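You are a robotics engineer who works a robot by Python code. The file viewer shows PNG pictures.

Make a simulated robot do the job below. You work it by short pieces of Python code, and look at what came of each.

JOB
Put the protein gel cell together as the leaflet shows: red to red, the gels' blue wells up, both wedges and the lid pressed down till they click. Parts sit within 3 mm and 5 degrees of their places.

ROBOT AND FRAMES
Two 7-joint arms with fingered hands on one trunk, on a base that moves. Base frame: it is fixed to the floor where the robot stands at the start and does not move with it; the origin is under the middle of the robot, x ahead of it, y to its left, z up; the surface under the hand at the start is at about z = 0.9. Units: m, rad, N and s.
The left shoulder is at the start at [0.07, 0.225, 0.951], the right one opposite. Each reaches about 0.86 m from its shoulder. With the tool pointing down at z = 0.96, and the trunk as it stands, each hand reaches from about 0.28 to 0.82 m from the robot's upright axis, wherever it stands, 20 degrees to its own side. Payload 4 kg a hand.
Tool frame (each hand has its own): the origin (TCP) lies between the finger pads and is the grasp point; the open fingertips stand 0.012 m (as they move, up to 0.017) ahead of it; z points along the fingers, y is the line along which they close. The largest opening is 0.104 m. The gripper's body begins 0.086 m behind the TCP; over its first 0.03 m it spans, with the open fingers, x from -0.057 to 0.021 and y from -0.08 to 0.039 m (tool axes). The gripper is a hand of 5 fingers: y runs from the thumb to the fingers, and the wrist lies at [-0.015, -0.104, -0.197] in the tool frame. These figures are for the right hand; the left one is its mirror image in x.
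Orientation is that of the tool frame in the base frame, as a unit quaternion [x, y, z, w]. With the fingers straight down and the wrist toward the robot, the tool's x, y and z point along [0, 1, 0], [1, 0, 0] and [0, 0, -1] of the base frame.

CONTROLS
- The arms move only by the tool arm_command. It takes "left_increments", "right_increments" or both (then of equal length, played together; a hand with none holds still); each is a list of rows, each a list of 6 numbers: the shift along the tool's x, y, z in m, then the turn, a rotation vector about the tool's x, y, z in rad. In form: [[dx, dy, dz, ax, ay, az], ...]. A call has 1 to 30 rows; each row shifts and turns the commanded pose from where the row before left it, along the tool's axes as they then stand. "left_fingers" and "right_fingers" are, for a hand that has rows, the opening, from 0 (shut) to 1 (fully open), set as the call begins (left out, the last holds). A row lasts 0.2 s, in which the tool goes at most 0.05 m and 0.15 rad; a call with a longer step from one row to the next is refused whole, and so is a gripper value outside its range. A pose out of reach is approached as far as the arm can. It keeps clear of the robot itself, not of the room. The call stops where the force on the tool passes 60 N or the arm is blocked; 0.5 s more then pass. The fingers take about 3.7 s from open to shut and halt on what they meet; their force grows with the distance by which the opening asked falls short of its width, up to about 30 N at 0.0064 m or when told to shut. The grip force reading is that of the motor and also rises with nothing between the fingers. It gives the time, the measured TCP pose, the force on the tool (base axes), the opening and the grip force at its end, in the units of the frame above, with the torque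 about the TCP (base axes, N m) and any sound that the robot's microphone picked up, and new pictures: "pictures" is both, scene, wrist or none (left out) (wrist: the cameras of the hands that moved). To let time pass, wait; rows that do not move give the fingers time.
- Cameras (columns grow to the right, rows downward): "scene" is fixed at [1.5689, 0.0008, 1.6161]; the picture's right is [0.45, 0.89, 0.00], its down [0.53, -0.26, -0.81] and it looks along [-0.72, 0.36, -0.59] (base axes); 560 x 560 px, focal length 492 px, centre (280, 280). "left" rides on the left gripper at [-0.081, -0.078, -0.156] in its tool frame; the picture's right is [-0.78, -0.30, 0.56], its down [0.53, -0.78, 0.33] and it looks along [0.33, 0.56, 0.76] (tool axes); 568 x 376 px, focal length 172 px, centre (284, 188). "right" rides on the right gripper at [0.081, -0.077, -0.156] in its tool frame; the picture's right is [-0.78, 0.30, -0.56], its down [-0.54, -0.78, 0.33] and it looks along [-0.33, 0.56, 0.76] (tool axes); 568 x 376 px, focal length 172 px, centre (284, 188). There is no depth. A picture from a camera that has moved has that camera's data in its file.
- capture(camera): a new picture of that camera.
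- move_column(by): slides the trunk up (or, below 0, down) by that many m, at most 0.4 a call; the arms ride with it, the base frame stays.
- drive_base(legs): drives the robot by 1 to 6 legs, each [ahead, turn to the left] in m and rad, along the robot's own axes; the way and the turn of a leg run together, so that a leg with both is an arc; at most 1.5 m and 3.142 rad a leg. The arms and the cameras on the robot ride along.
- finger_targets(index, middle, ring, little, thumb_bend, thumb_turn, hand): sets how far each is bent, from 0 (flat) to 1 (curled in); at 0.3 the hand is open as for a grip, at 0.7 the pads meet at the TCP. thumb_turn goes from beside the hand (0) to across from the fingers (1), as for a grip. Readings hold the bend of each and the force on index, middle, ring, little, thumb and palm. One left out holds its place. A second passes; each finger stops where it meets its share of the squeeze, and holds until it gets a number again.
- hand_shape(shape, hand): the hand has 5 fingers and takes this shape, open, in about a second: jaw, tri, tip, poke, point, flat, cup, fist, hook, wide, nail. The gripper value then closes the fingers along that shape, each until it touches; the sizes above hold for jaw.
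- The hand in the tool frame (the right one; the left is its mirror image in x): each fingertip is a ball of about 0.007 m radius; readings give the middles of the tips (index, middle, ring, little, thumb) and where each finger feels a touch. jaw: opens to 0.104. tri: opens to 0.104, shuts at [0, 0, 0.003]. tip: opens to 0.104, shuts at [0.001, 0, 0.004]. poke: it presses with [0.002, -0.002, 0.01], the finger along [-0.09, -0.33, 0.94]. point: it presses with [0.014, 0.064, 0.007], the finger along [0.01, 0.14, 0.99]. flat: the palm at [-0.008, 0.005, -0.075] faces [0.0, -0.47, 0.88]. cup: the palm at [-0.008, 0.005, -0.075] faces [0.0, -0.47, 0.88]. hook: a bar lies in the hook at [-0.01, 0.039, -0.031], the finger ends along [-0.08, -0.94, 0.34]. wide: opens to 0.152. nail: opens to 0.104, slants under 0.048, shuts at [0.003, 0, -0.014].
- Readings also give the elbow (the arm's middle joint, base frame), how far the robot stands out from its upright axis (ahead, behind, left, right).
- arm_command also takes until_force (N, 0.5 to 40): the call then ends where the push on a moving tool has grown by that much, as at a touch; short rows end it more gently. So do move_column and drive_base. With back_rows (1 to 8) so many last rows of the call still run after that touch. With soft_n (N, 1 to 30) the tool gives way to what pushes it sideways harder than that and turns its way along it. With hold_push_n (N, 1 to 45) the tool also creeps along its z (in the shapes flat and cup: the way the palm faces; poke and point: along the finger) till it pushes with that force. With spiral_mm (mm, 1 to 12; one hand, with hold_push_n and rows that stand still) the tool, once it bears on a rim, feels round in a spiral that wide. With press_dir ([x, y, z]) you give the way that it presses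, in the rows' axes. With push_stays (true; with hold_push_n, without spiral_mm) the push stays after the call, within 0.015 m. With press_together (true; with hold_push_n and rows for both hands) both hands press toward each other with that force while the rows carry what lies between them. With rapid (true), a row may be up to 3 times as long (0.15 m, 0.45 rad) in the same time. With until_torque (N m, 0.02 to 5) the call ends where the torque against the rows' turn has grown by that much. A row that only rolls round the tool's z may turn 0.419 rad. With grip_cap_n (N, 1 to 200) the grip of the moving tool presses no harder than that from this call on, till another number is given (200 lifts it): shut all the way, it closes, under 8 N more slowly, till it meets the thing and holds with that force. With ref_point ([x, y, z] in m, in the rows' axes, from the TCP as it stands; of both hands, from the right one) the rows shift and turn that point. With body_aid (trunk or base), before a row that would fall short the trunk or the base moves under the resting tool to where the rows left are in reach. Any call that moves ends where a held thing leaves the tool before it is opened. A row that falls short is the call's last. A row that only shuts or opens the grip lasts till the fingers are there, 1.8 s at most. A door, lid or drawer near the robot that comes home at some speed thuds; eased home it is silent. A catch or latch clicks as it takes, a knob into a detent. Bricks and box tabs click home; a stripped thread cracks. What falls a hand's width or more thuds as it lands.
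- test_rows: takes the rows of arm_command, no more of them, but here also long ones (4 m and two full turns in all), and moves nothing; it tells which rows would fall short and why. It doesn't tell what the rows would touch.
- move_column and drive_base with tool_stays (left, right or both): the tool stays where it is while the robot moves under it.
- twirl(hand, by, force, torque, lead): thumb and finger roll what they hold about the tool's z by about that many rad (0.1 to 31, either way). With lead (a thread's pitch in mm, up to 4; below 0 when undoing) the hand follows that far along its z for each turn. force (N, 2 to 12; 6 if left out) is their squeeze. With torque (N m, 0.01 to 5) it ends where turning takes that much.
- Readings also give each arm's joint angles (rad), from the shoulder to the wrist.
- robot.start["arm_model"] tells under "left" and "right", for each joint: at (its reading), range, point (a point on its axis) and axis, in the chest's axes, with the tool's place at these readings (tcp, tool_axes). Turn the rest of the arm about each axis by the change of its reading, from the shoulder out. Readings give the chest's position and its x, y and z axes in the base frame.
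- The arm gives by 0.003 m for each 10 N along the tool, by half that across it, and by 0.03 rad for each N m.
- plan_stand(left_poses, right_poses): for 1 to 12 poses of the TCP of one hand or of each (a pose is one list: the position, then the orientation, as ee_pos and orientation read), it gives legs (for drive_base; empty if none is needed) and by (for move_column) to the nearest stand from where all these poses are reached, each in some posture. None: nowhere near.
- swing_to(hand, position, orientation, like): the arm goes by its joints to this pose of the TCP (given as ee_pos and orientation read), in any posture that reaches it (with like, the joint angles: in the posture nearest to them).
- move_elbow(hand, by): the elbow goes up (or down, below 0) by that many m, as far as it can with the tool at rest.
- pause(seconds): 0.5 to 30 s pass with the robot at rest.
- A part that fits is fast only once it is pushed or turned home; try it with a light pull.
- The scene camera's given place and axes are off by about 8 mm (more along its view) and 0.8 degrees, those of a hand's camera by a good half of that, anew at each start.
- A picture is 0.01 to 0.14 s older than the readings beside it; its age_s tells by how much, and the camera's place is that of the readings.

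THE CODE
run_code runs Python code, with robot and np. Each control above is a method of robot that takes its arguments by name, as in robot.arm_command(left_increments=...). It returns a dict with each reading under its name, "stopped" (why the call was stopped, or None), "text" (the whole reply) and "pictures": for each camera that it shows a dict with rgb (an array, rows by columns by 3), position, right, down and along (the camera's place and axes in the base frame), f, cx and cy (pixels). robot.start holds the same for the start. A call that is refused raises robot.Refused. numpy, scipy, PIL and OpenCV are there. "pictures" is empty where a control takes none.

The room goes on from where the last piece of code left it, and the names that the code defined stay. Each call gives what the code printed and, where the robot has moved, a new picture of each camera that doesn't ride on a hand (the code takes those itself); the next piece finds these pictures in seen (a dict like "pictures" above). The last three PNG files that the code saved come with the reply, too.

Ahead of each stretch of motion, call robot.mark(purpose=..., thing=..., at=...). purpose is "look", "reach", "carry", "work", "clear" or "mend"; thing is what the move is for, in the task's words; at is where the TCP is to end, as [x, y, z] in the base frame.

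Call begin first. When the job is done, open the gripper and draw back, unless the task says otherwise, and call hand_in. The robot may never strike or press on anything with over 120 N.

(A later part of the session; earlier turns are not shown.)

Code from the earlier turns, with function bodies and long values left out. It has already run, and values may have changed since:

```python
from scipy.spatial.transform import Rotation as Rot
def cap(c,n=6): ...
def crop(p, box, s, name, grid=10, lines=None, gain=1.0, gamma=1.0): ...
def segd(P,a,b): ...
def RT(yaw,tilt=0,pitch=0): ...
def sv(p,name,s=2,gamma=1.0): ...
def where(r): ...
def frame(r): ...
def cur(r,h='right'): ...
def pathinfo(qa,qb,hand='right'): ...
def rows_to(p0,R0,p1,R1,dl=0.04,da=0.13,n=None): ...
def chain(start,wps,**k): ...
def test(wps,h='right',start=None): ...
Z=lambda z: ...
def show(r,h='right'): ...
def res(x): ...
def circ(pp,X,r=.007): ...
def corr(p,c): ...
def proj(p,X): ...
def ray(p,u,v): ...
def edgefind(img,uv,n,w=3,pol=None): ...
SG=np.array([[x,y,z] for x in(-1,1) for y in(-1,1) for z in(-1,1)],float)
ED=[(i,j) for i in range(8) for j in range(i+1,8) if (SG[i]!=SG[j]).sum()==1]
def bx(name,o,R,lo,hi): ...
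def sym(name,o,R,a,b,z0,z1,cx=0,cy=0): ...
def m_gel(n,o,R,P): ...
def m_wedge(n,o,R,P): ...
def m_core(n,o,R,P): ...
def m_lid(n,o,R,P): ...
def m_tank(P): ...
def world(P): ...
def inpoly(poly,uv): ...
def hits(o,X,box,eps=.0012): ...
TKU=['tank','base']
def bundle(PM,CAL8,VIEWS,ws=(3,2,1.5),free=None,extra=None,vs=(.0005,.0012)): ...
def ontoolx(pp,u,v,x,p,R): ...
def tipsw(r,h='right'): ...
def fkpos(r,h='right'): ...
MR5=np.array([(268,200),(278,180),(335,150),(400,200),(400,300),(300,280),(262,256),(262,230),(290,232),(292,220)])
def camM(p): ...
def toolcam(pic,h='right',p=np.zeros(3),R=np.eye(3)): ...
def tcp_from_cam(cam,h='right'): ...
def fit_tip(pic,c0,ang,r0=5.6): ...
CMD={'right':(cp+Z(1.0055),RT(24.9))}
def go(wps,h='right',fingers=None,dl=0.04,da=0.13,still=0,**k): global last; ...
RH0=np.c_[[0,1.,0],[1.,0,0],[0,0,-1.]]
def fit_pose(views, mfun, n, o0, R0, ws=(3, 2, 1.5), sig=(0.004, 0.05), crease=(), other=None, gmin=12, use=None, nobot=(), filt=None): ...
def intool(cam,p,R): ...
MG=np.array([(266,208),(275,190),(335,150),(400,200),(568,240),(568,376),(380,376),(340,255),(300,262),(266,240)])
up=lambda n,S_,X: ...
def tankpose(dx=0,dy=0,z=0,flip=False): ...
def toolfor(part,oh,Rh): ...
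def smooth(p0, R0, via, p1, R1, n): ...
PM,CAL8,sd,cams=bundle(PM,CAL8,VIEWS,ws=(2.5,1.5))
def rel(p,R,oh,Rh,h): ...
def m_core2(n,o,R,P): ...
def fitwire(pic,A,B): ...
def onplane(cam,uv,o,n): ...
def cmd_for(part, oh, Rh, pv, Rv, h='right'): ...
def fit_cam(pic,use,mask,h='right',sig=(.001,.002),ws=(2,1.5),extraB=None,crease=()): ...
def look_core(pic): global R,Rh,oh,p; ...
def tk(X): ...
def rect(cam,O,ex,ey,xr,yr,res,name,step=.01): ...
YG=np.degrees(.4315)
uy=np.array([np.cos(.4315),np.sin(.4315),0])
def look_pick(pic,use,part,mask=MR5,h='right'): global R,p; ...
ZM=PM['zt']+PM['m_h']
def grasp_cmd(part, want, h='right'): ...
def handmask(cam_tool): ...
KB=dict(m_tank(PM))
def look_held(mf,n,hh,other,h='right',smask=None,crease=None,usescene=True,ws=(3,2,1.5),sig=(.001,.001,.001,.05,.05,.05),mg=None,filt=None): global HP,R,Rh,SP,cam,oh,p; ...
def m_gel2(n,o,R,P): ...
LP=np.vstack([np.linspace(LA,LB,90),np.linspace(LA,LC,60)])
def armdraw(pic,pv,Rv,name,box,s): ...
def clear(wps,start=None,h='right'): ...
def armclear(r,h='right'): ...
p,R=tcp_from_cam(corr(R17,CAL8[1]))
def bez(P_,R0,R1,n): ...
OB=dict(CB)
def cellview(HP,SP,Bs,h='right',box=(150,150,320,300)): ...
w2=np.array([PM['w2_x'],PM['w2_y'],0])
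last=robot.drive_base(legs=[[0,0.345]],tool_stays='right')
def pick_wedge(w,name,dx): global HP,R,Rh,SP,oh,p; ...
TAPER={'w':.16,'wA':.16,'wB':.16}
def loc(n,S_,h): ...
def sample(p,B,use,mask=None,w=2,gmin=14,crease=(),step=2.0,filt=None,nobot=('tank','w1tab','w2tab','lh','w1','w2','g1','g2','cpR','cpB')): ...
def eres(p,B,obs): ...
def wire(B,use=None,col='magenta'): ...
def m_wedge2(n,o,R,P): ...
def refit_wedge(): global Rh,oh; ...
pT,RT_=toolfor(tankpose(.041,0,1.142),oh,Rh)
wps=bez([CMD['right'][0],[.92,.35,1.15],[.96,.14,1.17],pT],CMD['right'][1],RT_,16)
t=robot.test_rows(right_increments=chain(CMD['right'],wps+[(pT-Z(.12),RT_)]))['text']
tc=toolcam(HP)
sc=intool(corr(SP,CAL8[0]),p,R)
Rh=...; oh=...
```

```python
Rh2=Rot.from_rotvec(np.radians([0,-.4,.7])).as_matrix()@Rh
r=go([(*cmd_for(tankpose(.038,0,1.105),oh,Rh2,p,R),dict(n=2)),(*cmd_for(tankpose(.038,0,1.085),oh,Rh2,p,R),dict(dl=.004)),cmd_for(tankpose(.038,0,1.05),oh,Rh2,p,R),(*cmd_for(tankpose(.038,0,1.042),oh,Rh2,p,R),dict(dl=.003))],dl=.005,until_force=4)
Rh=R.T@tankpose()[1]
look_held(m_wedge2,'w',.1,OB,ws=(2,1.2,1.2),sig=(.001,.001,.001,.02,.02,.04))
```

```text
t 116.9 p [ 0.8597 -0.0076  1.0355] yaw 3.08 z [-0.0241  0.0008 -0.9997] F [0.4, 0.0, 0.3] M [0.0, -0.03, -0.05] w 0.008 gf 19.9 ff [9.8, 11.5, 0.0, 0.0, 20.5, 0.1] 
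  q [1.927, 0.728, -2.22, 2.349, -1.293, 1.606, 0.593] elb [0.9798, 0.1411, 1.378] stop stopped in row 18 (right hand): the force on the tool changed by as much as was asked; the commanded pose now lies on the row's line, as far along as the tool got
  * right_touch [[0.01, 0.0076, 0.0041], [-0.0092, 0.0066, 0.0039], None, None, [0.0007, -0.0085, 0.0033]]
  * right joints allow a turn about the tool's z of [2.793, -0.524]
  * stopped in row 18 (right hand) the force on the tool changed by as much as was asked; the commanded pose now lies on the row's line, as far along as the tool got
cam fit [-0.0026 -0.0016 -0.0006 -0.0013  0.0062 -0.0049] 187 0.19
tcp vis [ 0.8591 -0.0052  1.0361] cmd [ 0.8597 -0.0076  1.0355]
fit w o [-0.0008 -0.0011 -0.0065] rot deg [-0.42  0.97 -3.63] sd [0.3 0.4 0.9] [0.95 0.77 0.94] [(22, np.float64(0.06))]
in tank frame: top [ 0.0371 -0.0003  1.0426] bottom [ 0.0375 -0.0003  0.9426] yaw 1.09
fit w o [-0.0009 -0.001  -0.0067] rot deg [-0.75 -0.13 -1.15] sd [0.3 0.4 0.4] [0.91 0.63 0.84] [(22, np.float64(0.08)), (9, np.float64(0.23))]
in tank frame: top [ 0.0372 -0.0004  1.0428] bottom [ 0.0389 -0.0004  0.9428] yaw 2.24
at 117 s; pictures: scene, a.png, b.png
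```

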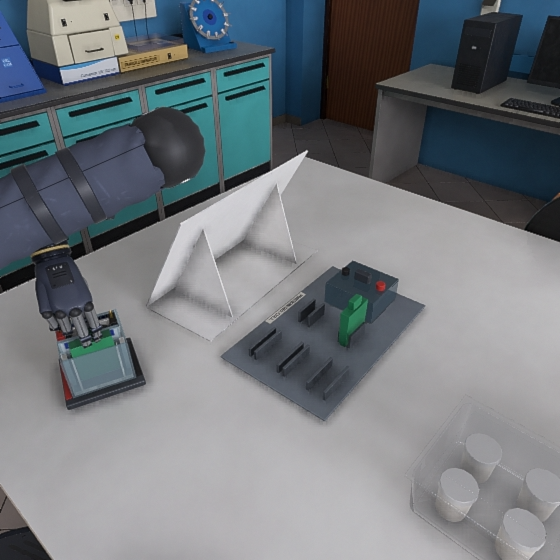

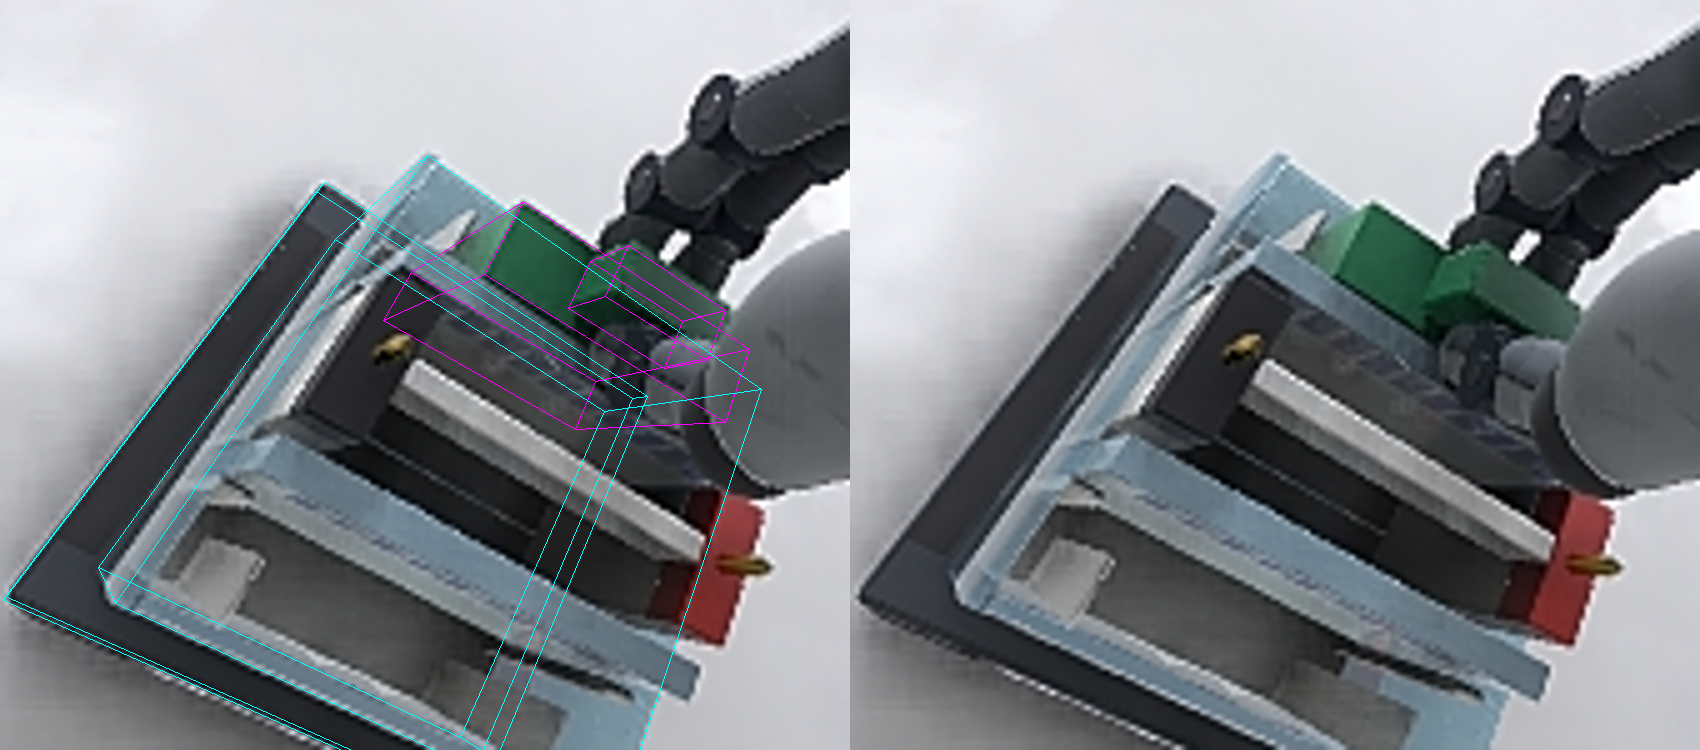

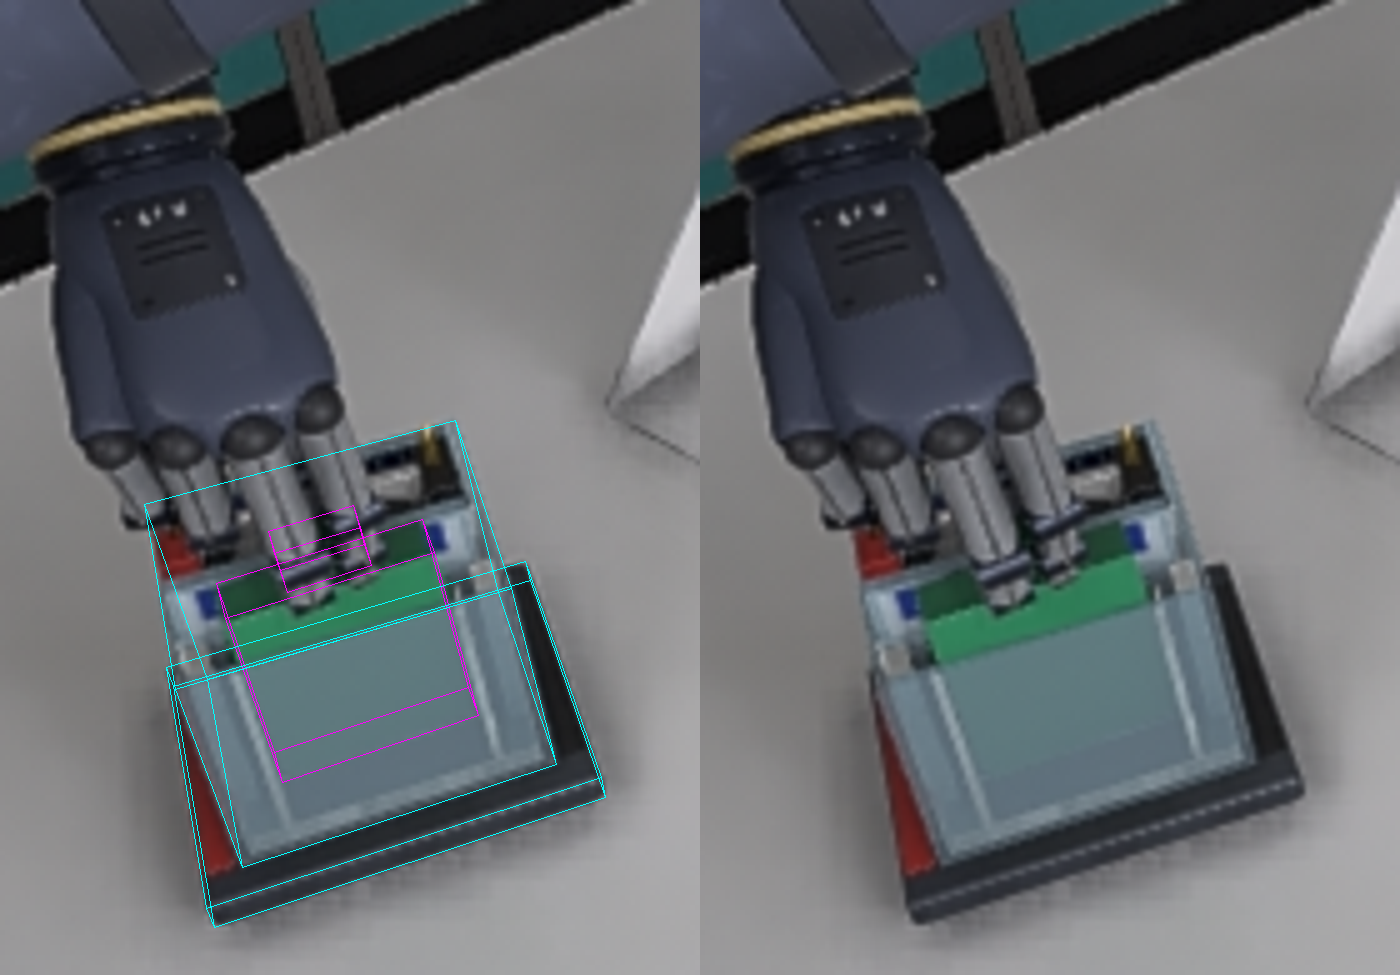

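```python
c0=CMD['right']
robot.mark(purpose="clear",thing="first wedge",at=(c0[0]+Z(.045)).tolist())
r=go([(c0[0]+[0,0,.002],c0[1],dict(n=3))],fingers=.2)
if r['right_gripper_width']>.015:
    r=go([(c0[0]+[0,0,.02],c0[1],dict(dl=.012)),(c0[0]+[.005,0.01,.045],c0[1])],dl=.02,fingers=.28)
R20=cap('right');S20=cap('scene')
def fit_seated(HP,SP,mf,n,dx,z0,flip=False,ws=(4,3,2,1.5),h='right',sig=(.001,.001,.008,.01,.02,.02)):
    mk=MR5 if h=='right' else MR5*[-1,1]+[568,0]
    cam=fit_cam(HP,['table']+TKU+['cR','cB'],mk,h=h,extraB={**OB,**dict(mf(n,*tankpose(dx,0,z0,flip),PM))},sig=(.0015,.003),ws=(3,2,1.5));sc=corr(SP,CAL8[0]);pv,Rv=tcp_from_cam(cam,h)
    o1,R1,B1=fit_pose([(cam,mk),(sc,handmask(intool(sc,pv,Rv)))],mf,n,*tankpose(dx,0,z0,flip),crease=(n,n+'tab'),sig=sig,ws=ws,other={k:v for k,v in {**OB,**KB}.items() if not k.startswith(n)})
    rel(np.zeros(3),np.eye(3),o1,R1,.1);return o1,R1,B1,pv,Rv
oA,RA,BA,p,R=fit_seated(R20,S20,m_wedge2,'wA',.038,1.034)
cam=cellview(R20,S20,BA)
```

```text
t 118.8 p [ 0.8589 -0.0088  1.0382] yaw 3.33 z [-0.0269  0.0006 -0.9996] F [-0.1, -0.2, -0.1] M [0.0, -0.01, -0.01] w 0.0198 gf 0.0 ff [0.0, 0.0, 0.1, 0.0, 0.0, 0.0] 
  q [1.93, 0.728, -2.217, 2.349, -1.288, 1.609, 0.592] elb [0.9816, 0.1421, 1.3781] stop None
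  * right joints allow a turn about the tool's z of [2.793, -0.524]
t 120.1 p [0.8653 0.0016 1.081 ] yaw 3.32 z [-0.0255 -0.0007 -0.9997] F [0.2, -0.6, -0.6] M [0.04, 0.0, -0.01] w 0.0269 gf 0.0 ff [0.1, 0.0, 0.0, 0.0, 0.1, 0.1] 
  q [2.04, 0.803, -2.164, 2.372, -1.187, 1.707, 0.536] elb [1.0097, 0.1343, 1.399] stop None
  * right joints allow a turn about the tool's z of [2.793, -0.349]
cam fit [-0.0011 -0.0027  0.0011 -0.0027  0.0055 -0.0033] 169 0.18
fit wA o [ 0.8589 -0.0051  1.029 ] rot deg [-0.14 -5.84  0.85] sd [0.2 0.2 0.2] [0.26 0.34 0.5 ] [(21, np.float64(0.26)), (97, np.float64(0.36))]
in tank frame: top [0.0378 0.0006 1.029 ] bottom [0.048  0.0006 0.9295] yaw 0.86
cam fit [ 0.0001 -0.0014  0.0018 -0.0004  0.0021 -0.0002] 131 0.14
at 120 s; pictures: scene, a.png, b.png
```

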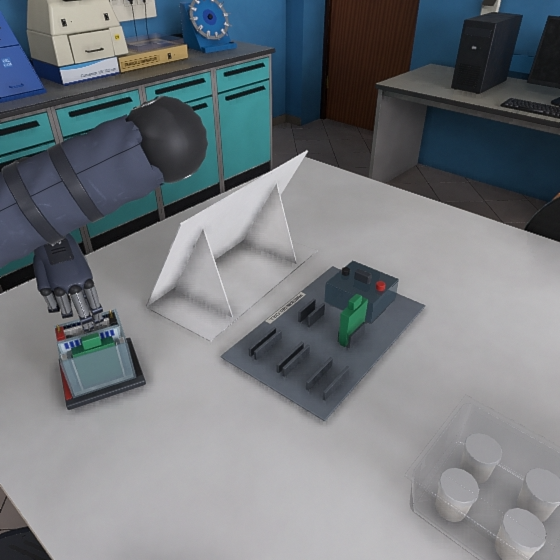

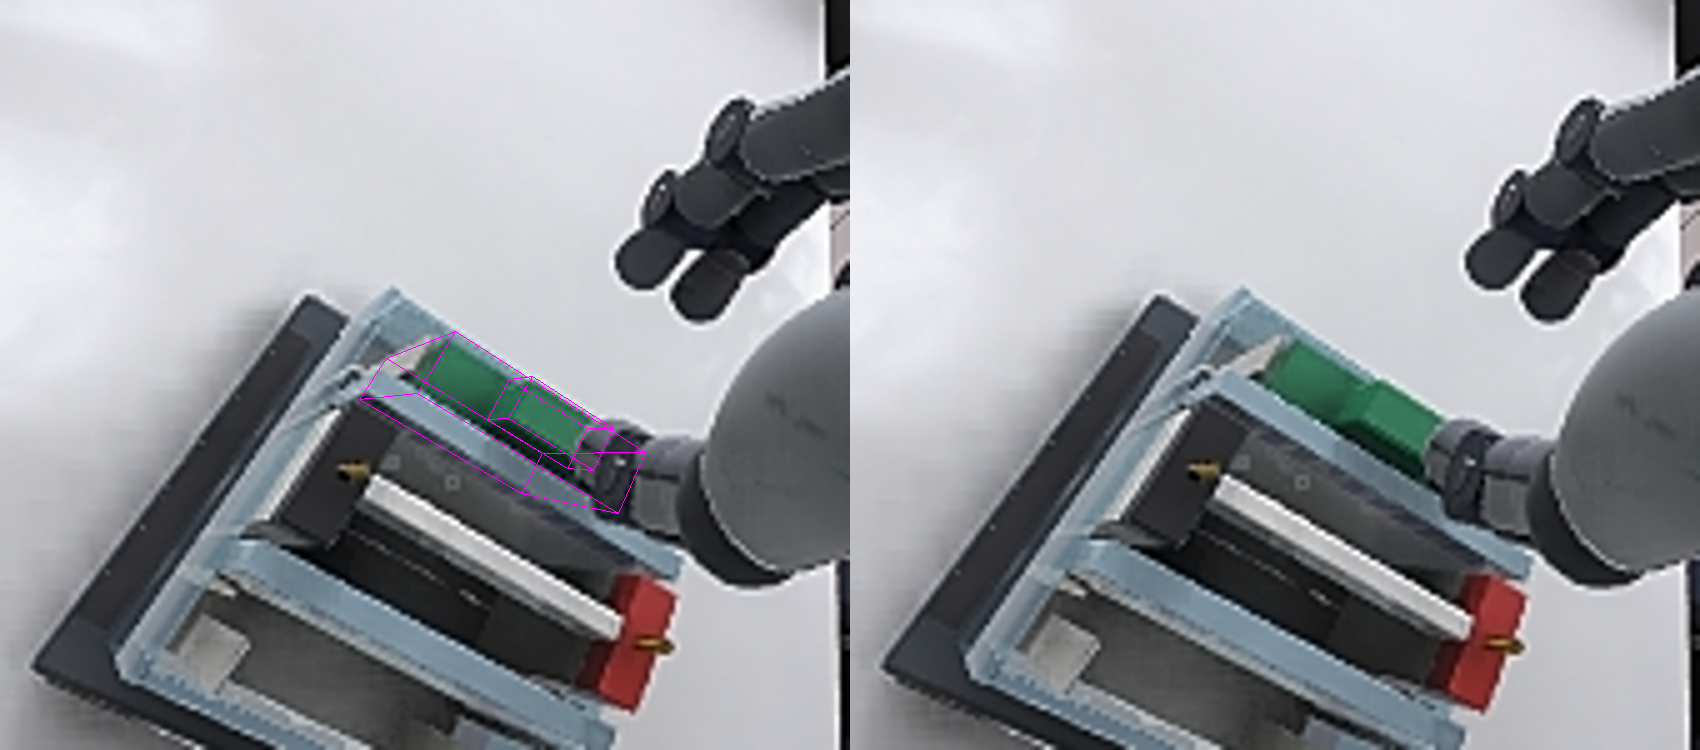

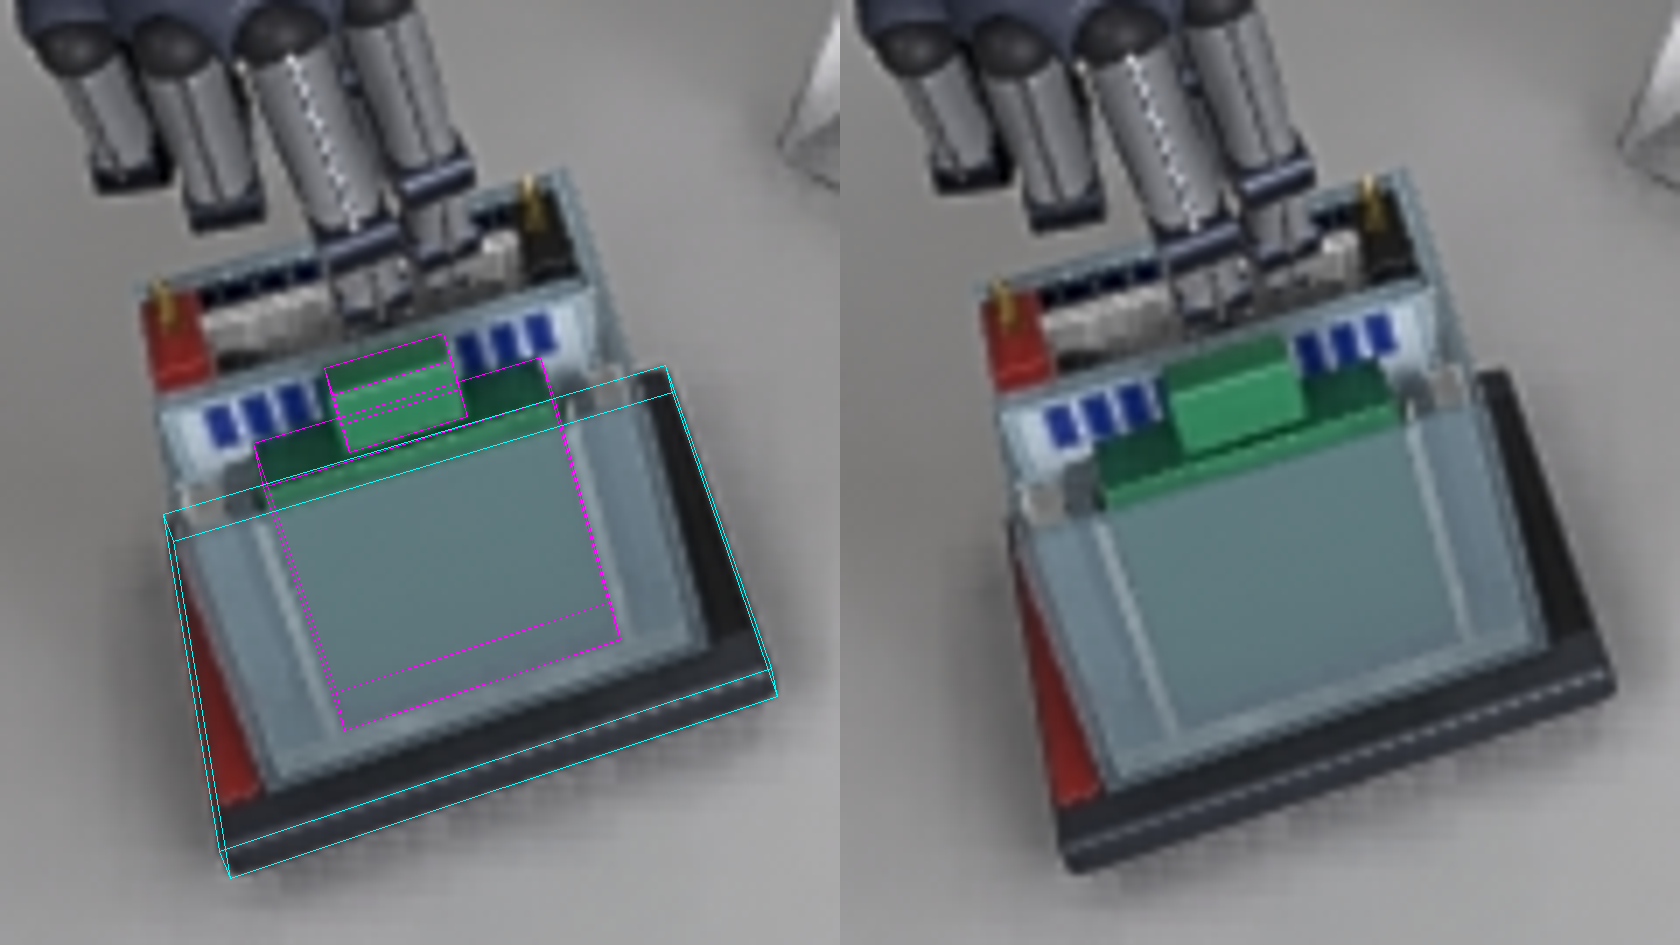

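```python
OB.update(m_wedge2('wA',*tankpose(.038,0,1.029),PM))
robot.mark(purpose="reach",thing="second wedge",at=(w2+Z(1.009)).tolist())
wps=bez([CMD['right'][0],[.96,.2,1.13],[.97,.40,1.11],w2+uy*.002+Z(1.043)],CMD['right'][1],RT(YG),16)
print(clear(wps));t=robot.test_rows(right_increments=chain(CMD['right'],wps+[(w2+Z(1.005),RT(YG))]))['text'];print(t)
if t.startswith('every') and clear(wps)>.03:
    r=go(wps);armclear(r)
    R21=cap('right');S21=cap('scene')
    look_pick(R21,['mat','w2','w2tab','l'],w2+Z(ZM+PM['w_h']));sv(R21,'b.png')
```

```text
0.081
every row is in reach
right fingertips at the last pose, as now bent (base frame): [[0.975, 0.486, 1.001], [0.982, 0.471, 1.001], [0.963, 0.443, 1.061], [0.967, 0.432, 1.067], [0.938, 0.459, 1.002]]
t 123.7 p [0.9597 0.4701 1.0439] yaw 24.75 z [ 0.0061 -0.0016 -1.    ] F [0.2, 0.0, -0.3] M [0.02, -0.01, -0.02] w 0.0269 gf 0.0 ff [0.1, 0.1, 0.0, 0.1, 0.0, 0.0] 
  q [1.674, 0.869, -2.112, 0.764, -1.827, 1.445, -1.307] elb [1.0178, 0.1465, 1.3104] stop None
  * right joints allow a turn about the tool's z of [0.175, -1.571]
forearm axis to leaflet 0.188 upper arm 0.271
cam fit [ 0.0009  0.0008 -0.0014  0.0006  0.001   0.0006] 172 0.23
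tcp vis [0.9566 0.47   1.0451] cmd [0.9587 0.4697 1.043 ] part in tool [-0.0012 -0.0004  0.0325]
at 124 s; pictures: scene, a.png, b.png
```

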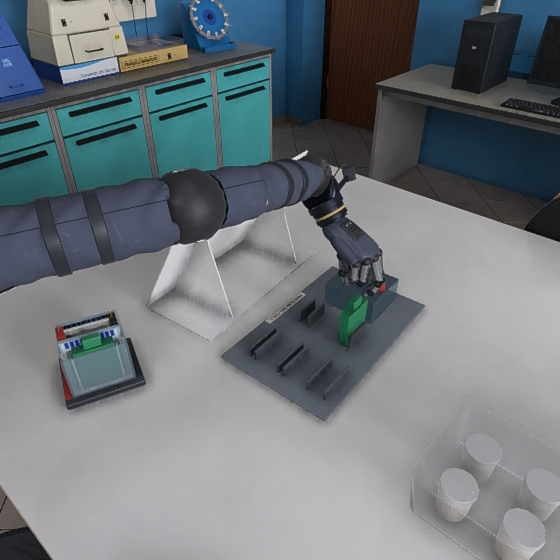

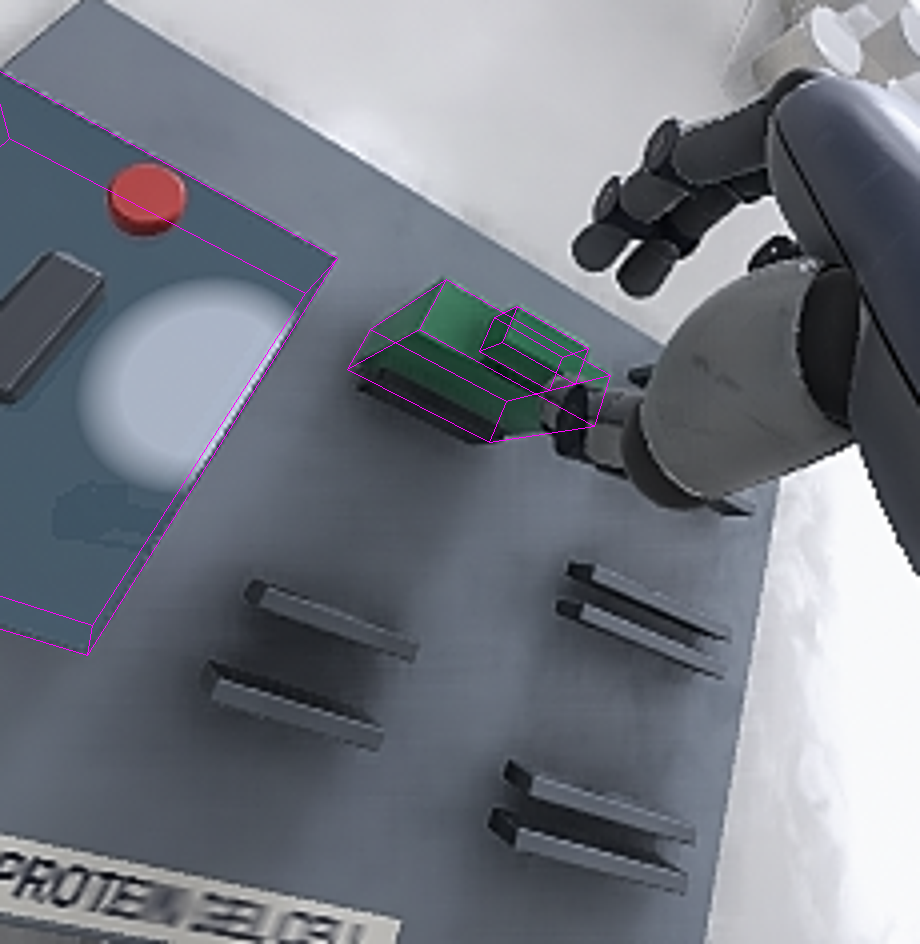

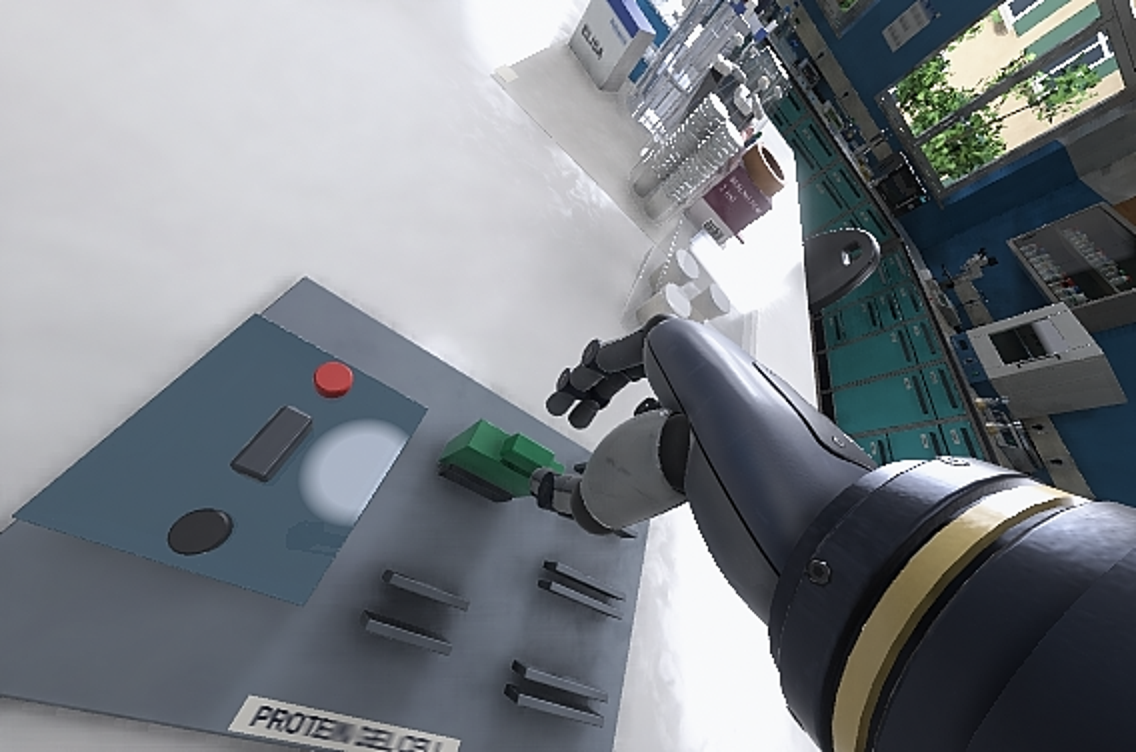

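```python
pick_wedge(w2+Z(.0023),"second wedge",-.038)
if last['right_finger forces'][4]>8 and last['right_ee_pos'][2]>1.06 and np.linalg.norm(Rot.from_matrix(Rh@RH0.T).as_rotvec())<.1:
    pT,RT_=toolfor(tankpose(-.039,-.002,1.142),oh,Rh);print(pT)
    wps=bez([CMD['right'][0],[.99,.30,1.17],[.81,.06,1.20],pT],CMD['right'][1],RT_,17)
    print(np.array([w[0] for w in wps])[-9:],clear(wps));t=robot.test_rows(right_increments=chain(CMD['right'],wps+[(pT-Z(.12),RT_)]))['text'];print(t)
    dmin=min(np.linalg.norm(LP-(w[0]-Z(dz)),axis=1).min() for w in wps for dz in(0,.05,.1));print(dmin)
    if t.startswith('every') and clear(wps)>.03 and dmin>.06:
        r=go(wps)
        look_held(m_wedge2,'w',.1,OB,ws=(3,2,1.2))
```

```text
[0.9598 0.4691 1.0073]
t 124.7 p [0.961  0.4714 1.0094] yaw 24.75 z [ 0.0044 -0.0005 -1.    ] F [-0.4, -0.3, -0.1] M [0.03, -0.01, -0.01] w 0.0269 gf 0.1 ff [0.0, 0.1, 0.1, 0.0, 0.1, 0.1] 
  q [1.592, 0.848, -2.105, 0.721, -1.815, 1.382, -1.286] elb [1.0105, 0.1476, 1.2969] stop None
  * right joints allow a turn about the tool's z of [0.175, -1.571]
forearm axis to leaflet 0.179 upper arm 0.257
t 126.2 p [0.9611 0.4714 1.0098] yaw 24.91 z [ 0.0022  0.0034 -1.    ] F [0.4, 0.1, 0.3] M [0.02, 0.0, -0.02] w 0.0084 gf 19.9 ff [10.8, 9.0, 0.0, 0.0, 19.7, 0.0] 
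  q [1.592, 0.848, -2.105, 0.721, -1.815, 1.382, -1.285] elb [1.0105, 0.1476, 1.2969] stop None
  * left_mean force [-0.19, 0.01, -0.03]
  * right_mean force [0.06, 0.01, -0.11]
  * right_touch [[0.0078, 0.0081, 0.0035], [-0.0089, 0.0076, 0.0031], None, None, [0.0003, -0.0055, 0.0035]]
  * right joints allow a turn about the tool's z of [0.175, -1.571]
t 127.7 p [0.971  0.4573 1.0823] yaw 24.91 z [ 0.0022  0.0034 -1.    ] F [0.3, 0.3, -0.4] M [0.04, -0.01, -0.01] w 0.0076 gf 20.2 ff [10.4, 8.7, 0.0, 0.1, 18.9, 0.1] 
  q [1.792, 0.956, -2.112, 0.922, -1.881, 1.532, -1.285] elb [1.0481, 0.1419, 1.3358] stop None
  * right_touch [[0.0083, 0.008, 0.0041], [-0.0092, 0.0085, 0.003], None, None, [-0.0005, -0.0063, 0.0025]]
  * right joints allow a turn about the tool's z of [0.349, -1.571]
fit w o [ 0.0004 -0.0004 -0.0051] rot deg [ 1.01 -2.06  0.49] sd [0.3 0.3 0.7] [0.2  0.19 0.31] [(75, np.float64(0.14))]
[ 0.7826 -0.0067  1.1369]
[[ 0.8995  0.2024  1.1647]
 [ 0.8831  0.1712  1.1682]
 [ 0.8661  0.1402  1.1702]
 [ 0.8485  0.1096  1.1703]
 [ 0.8305  0.0791  1.1682]
 [ 0.8127  0.049   1.1632]
 [ 0.7957  0.0195  1.1536]
 [ 0.7858  0.0005  1.1429]
 [ 0.7826 -0.0067  1.1369]] 0.056
every row is in reach
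right fingertips at the last pose, as now bent (base frame): [[0.797, 0.001, 1.013], [0.797, -0.016, 1.012], [0.778, -0.034, 1.08], [0.777, -0.046, 1.085], [0.773, -0.007, 1.013]]
0.08890135845621527
t 131.6 p [ 0.7854 -0.0061  1.1359] yaw -0.67 z [ 0.0242  0.0324 -0.9992] F [0.3, 0.1, -0.4] M [-0.01, -0.02, -0.01] w 0.0078 gf 20.2 ff [9.9, 9.0, 0.0, 0.0, 18.8, 0.0] 
  q [2.154, 0.504, -2.119, 2.093, -0.906, 1.735, 0.52] elb [0.9284, 0.1048, 1.4525] stop None
  * right_touch [[0.0078, 0.0083, 0.0038], [-0.0096, 0.0079, 0.0027], None, None, [-0.0016, -0.0062, 0.0031]]
  * right joints allow a turn about the tool's z of [2.793, -1.222]
cam fit [-0.001  -0.0013 -0.0018  0.0004  0.0016 -0.0013] 118 0.28
tcp vis [ 0.7813 -0.0035  1.1385] cmd [ 0.7826 -0.0067  1.1369]
fit w o [ 0.0001 -0.0012 -0.0058] rot deg [-0.41  0.22 -0.59] sd [0.3 0.4 0.7] [0.2  0.18 0.28] [(73, np.float64(0.12))]
in tank frame: top [-0.0412  0.0009  1.1443] bottom [-0.0397  0.0011  1.0443] yaw 0.45
fit w o [ 0.0009 -0.0025 -0.0087] rot deg [-0.43 -0.09 -0.43] sd [0.2 0.2 0.2] [0.18 0.18 0.26] [(71, np.float64(0.13)), (16, np.float64(1.03))]
in tank frame: top [-0.0426  0.0015  1.1472] bottom [-0.0404  0.0015  1.0472] yaw 0.86
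at 132 s; pictures: scene, c.png, a.png, b.png
```

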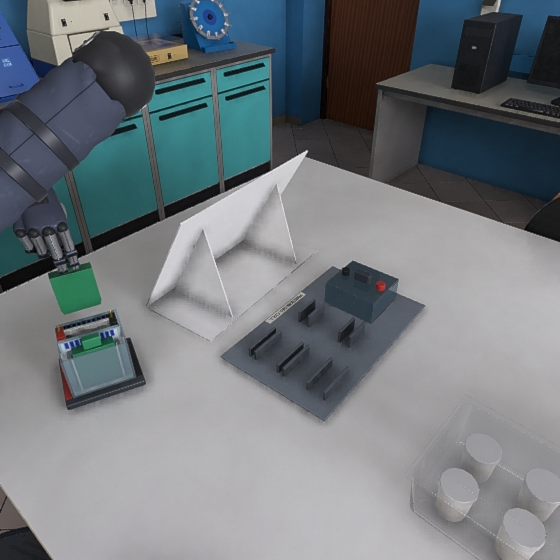

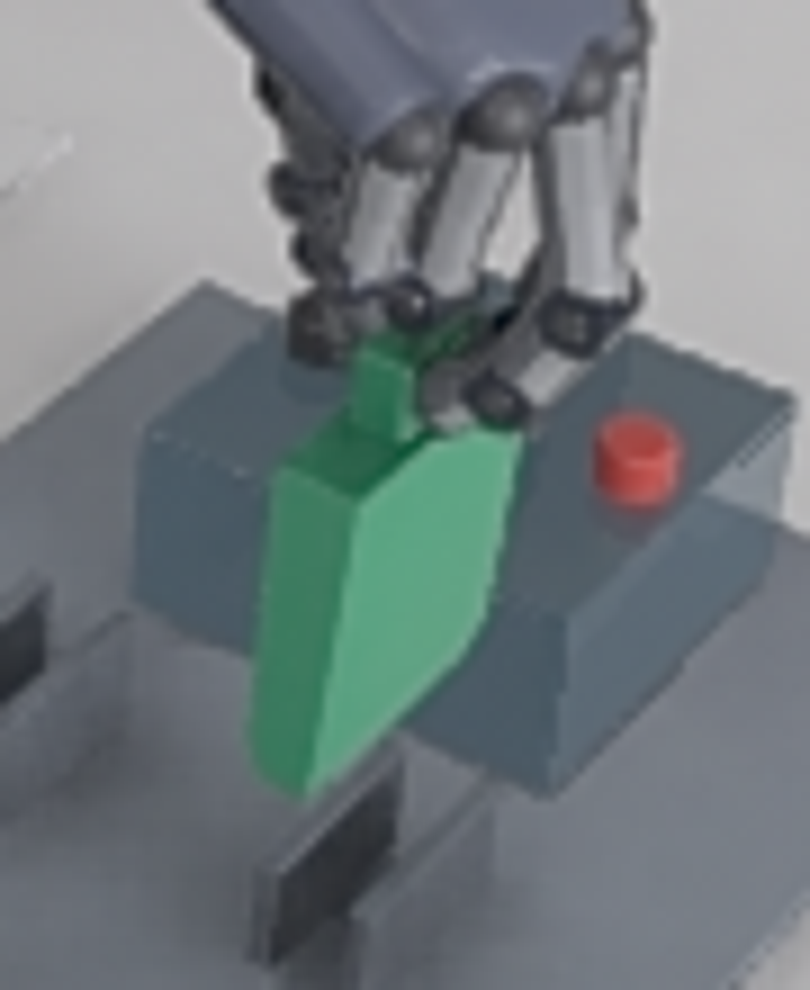

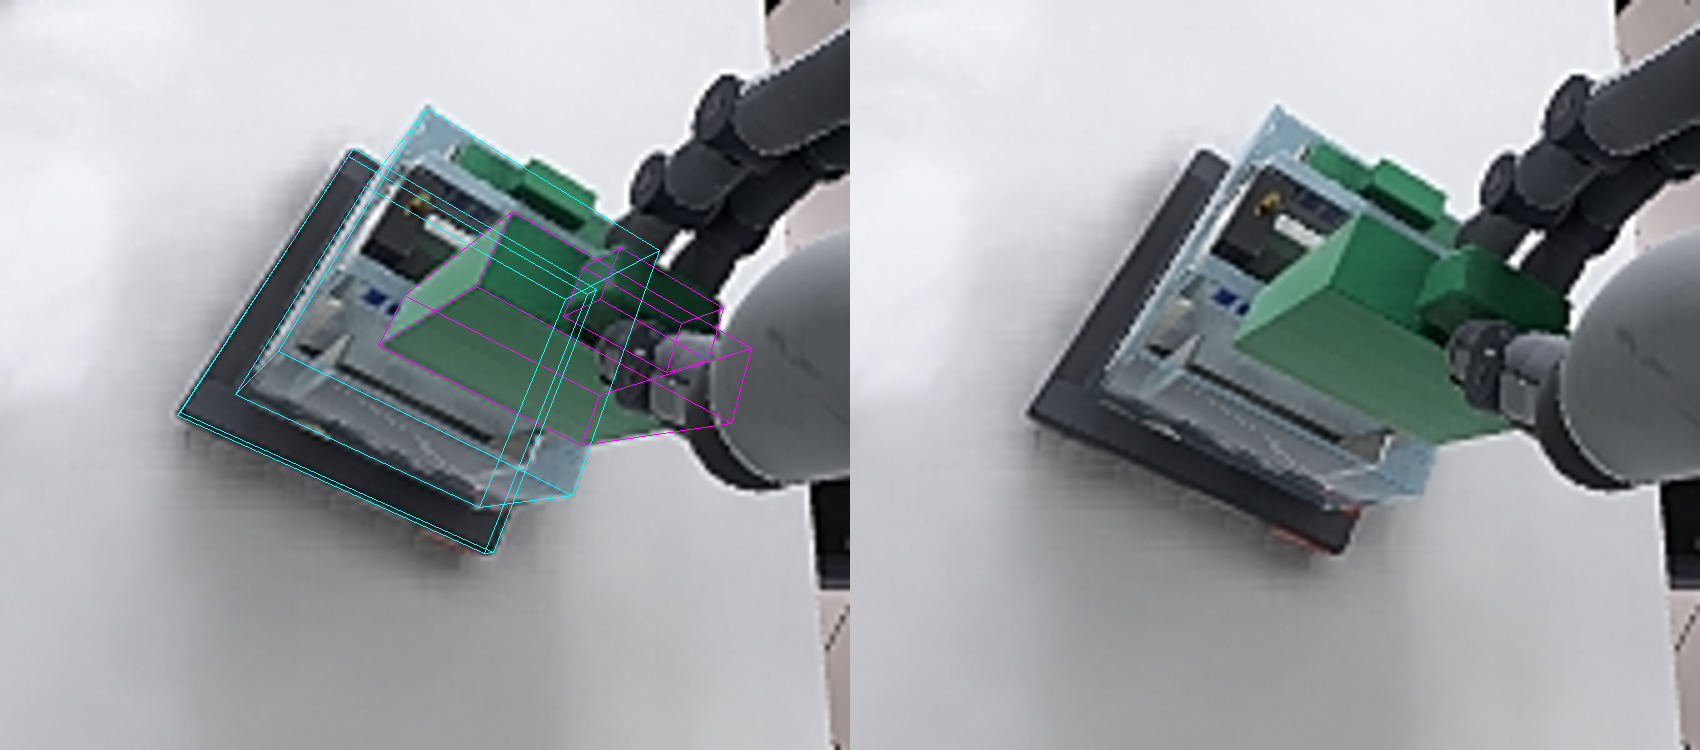

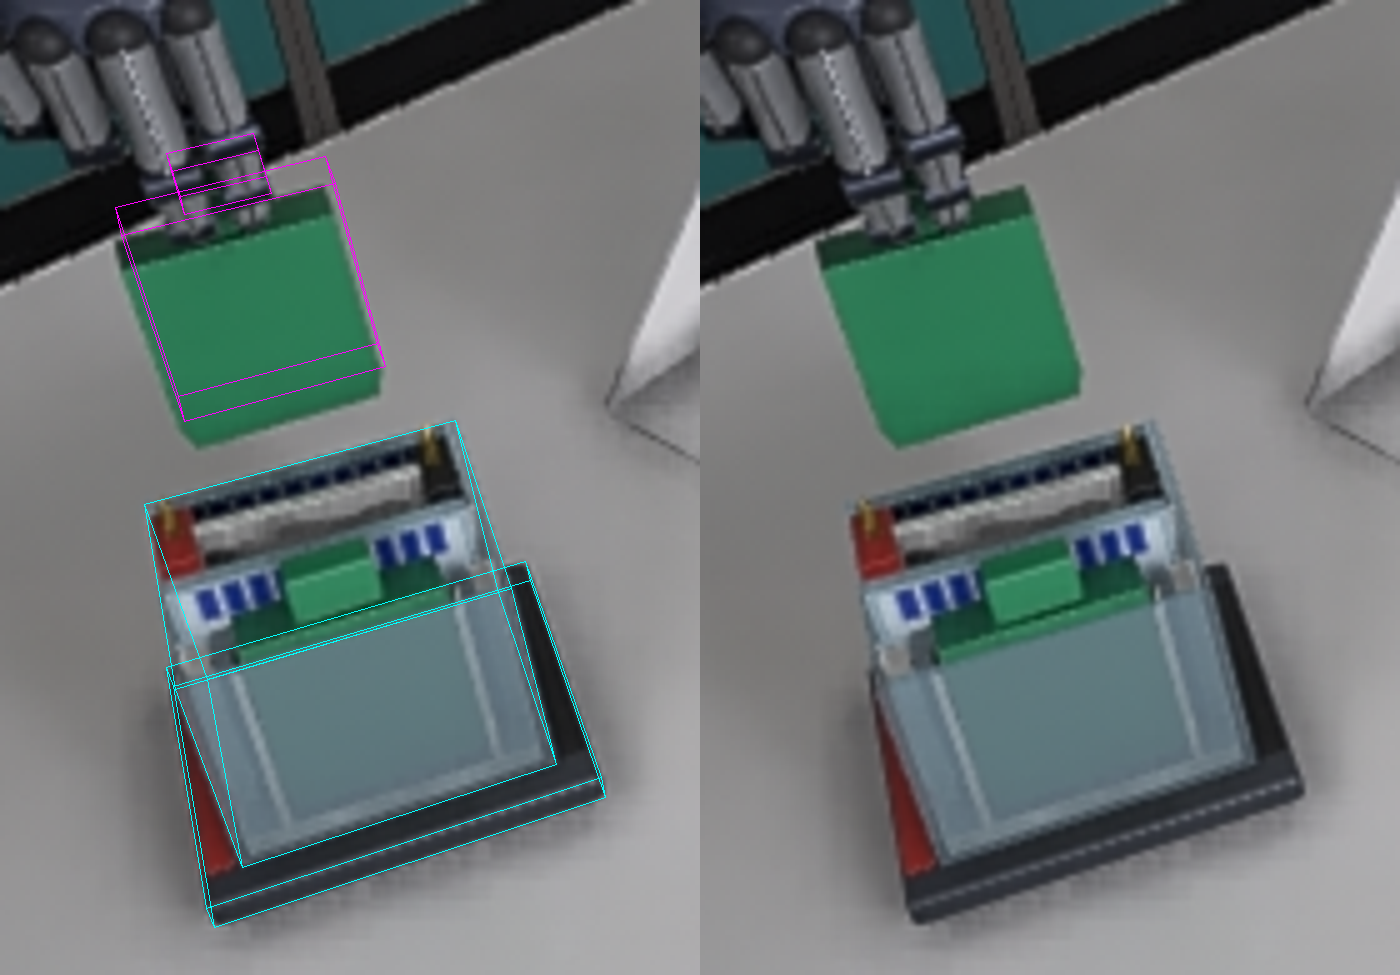

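```python
for use in (['table']+TKU+['cR','cB'],['table','base','cB','wAtab']):
    p,R=tcp_from_cam(corr(HP,CAL8[1]));print('reading',p)
    cam=fit_cam(HP,use,MG,extraB={**KB,**OB,**dict(m_wedge2('w',p+R@oh,R@Rh,PM))},sig=(.0015,.003),ws=(2,1.5,1.2))
    p,R=tcp_from_cam(cam);print(p)
    tc=toolcam(HP);sc=intool(corr(SP,CAL8[0]),p,R)
    oh,Rh,Bh=fit_pose([(tc,MG),(sc,handmask(sc))],m_wedge2,'w',np.array([-.001,.001,-.001]),Rh,crease=('w',),sig=(.002,.002,.002,.05,.05,.05),ws=(2.5,1.5,1.2),use=['w']);rel(p,R,oh,Rh,.1)
crop(cam,(175,170,305,280),8,'a.png',lines=wire({**KB,**OB},['tank','base','cB','wAtab'],'cyan')+wire(dict(m_wedge2('w',p+R@oh,R@Rh,PM))),grid=0)
crop(sc,(35,245,135,345),8,'b.png',lines=wire(Bh),grid=0);
```

```text
reading [ 0.7814 -0.0053  1.1371]
cam fit [-0.0011 -0.0013 -0.0018  0.0003  0.0017 -0.0013] 116 0.27
[ 0.7813 -0.0034  1.1385]
fit w o [-0.002   0.001   0.0009] rot deg [0.85 0.52 1.4 ] sd [0.2 0.2 0.2] [0.21 0.18 0.28] [(67, np.float64(0.3)), (62, np.float64(0.3))]
in tank frame: top [-0.0387 -0.001   1.1376] bottom [-0.0381 -0.      1.0376] yaw -0.51
reading [ 0.7814 -0.0053  1.1371]
cam fit [-0.0012 -0.0023 -0.0013 -0.001   0.0017 -0.0019] 102 0.25
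[ 0.7821 -0.0031  1.1384]
fit w o [-0.0026  0.0013  0.0004] rot deg [0.21 0.33 0.25] sd [0.2 0.2 0.2] [0.21 0.21 0.26] [(67, np.float64(0.29)), (79, np.float64(0.23))]
in tank frame: top [-0.0377 -0.0012  1.138 ] bottom [-0.0376  0.0003  1.038 ] yaw -0.76
at 132 s; pictures: a.png, b.png
```

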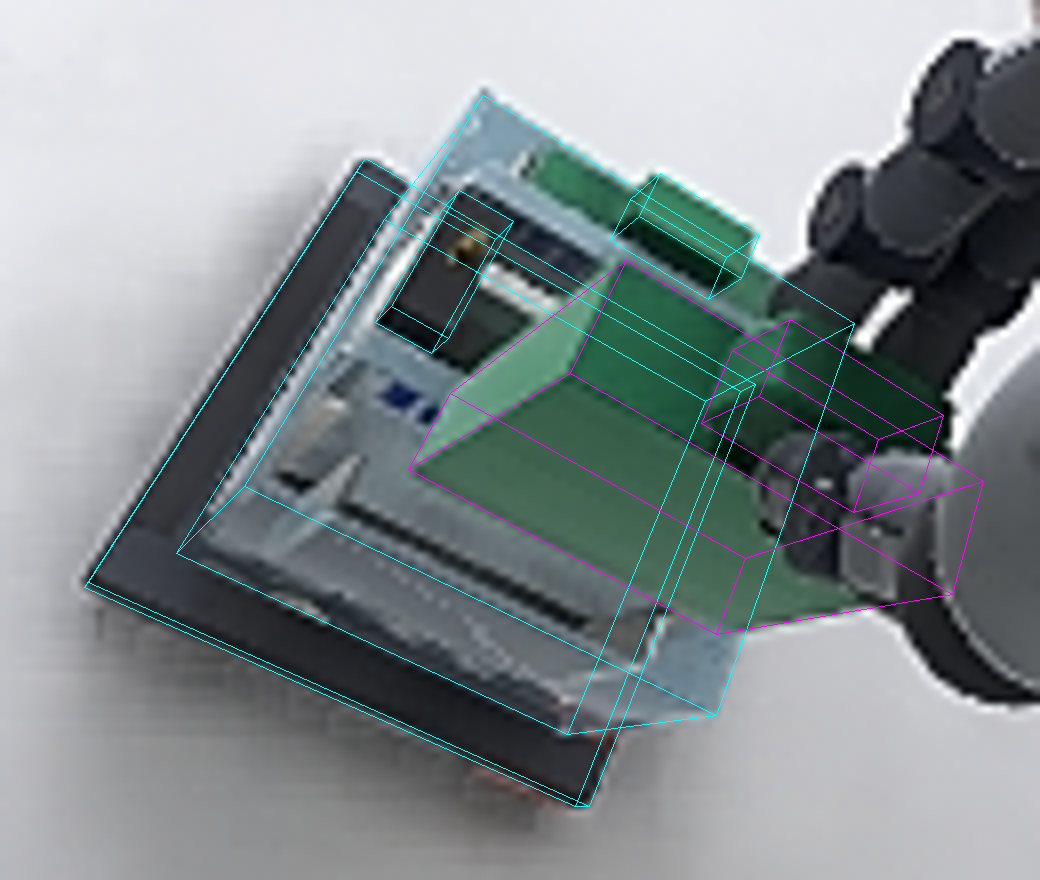

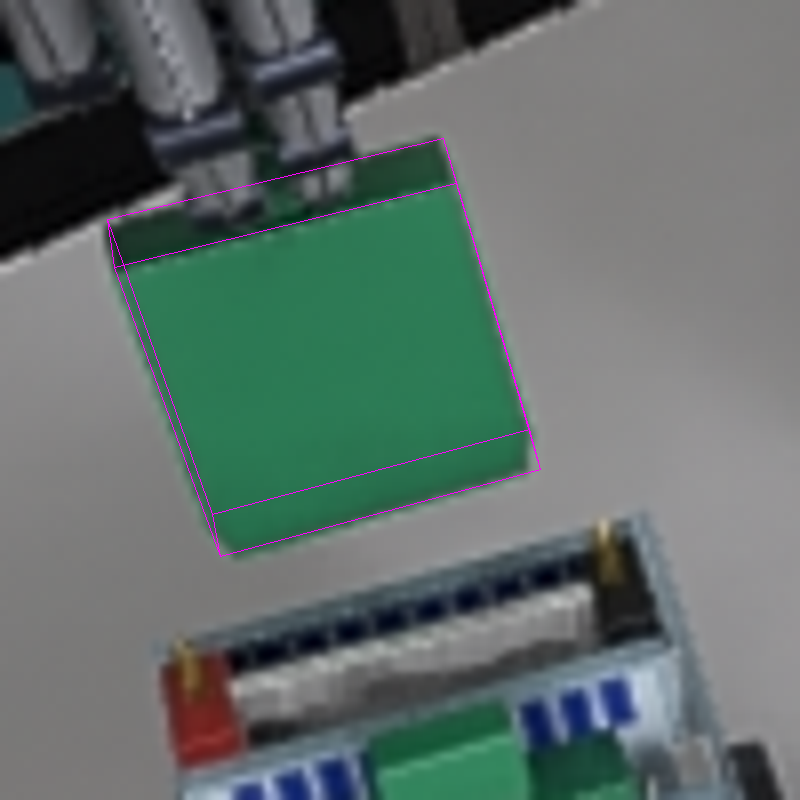

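```python
r=go([(*cmd_for(tankpose(-.038,0,1.112),oh,Rh,p,R),dict(dl=.005)),(*cmd_for(tankpose(-.038,0,1.085),oh,Rh,p,R),dict(dl=.004)),cmd_for(tankpose(-.038,0,1.046),oh,Rh,p,R),(*cmd_for(tankpose(-.038,0,1.0385),oh,Rh,p,R),dict(dl=.003))],dl=.005,until_force=4)
Rh=R.T@tankpose()[1]
look_held(m_wedge2,'w',.1,OB,ws=(2,1.2,1.2),sig=(.001,.001,.001,.02,.02,.04))
```

```text
t 136.8 p [ 0.7835 -0.0047  1.0374] yaw 0.47 z [ 0.0211  0.0241 -0.9995] F [-0.3, -1.0, -0.8] M [0.04, 0.01, -0.05] w 0.0074 gf 20.2 ff [9.9, 9.2, 0.0, 0.1, 18.3, 0.0] 
  q [1.944, 0.447, -2.229, 2.07, -1.112, 1.56, 0.548] elb [0.8961, 0.1151, 1.3987] stop None
  * right_touch [[0.0075, 0.0083, 0.0038], [-0.0083, 0.0077, 0.0026], None, None, [-0.0004, -0.0059, 0.0033]]
  * right joints allow a turn about the tool's z of [2.793, -1.396]
cam fit [-0.0011 -0.0009 -0.0019 -0.0008  0.0053 -0.0013] 132 0.28
tcp vis [ 0.7802 -0.0026  1.0382] cmd [ 0.7822 -0.0055  1.0374]
fit w o [-0.0007  0.002   0.0003] rot deg [ 0.09 -0.46 -1.68] sd [0.4 0.4 0.9] [1.05 1.04 0.86] [(16, np.float64(0.1))]
in tank frame: top [-0.0389  0.0011  1.0379] bottom [-0.0391 -0.001   0.9379] yaw 2.48
fit w o [0.0001 0.0019 0.0002] rot deg [-0.34  0.83 -0.11] sd [0.3 0.4 0.5] [0.98 0.71 0.72] [(20, np.float64(0.15)), (3, np.float64(0.06))]
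in tank frame: top [-0.039  0.002  1.038] bottom [-0.0386  0.0013  0.938 ] yaw 2.59
at 137 s; pictures: scene, a.png, b.png
```

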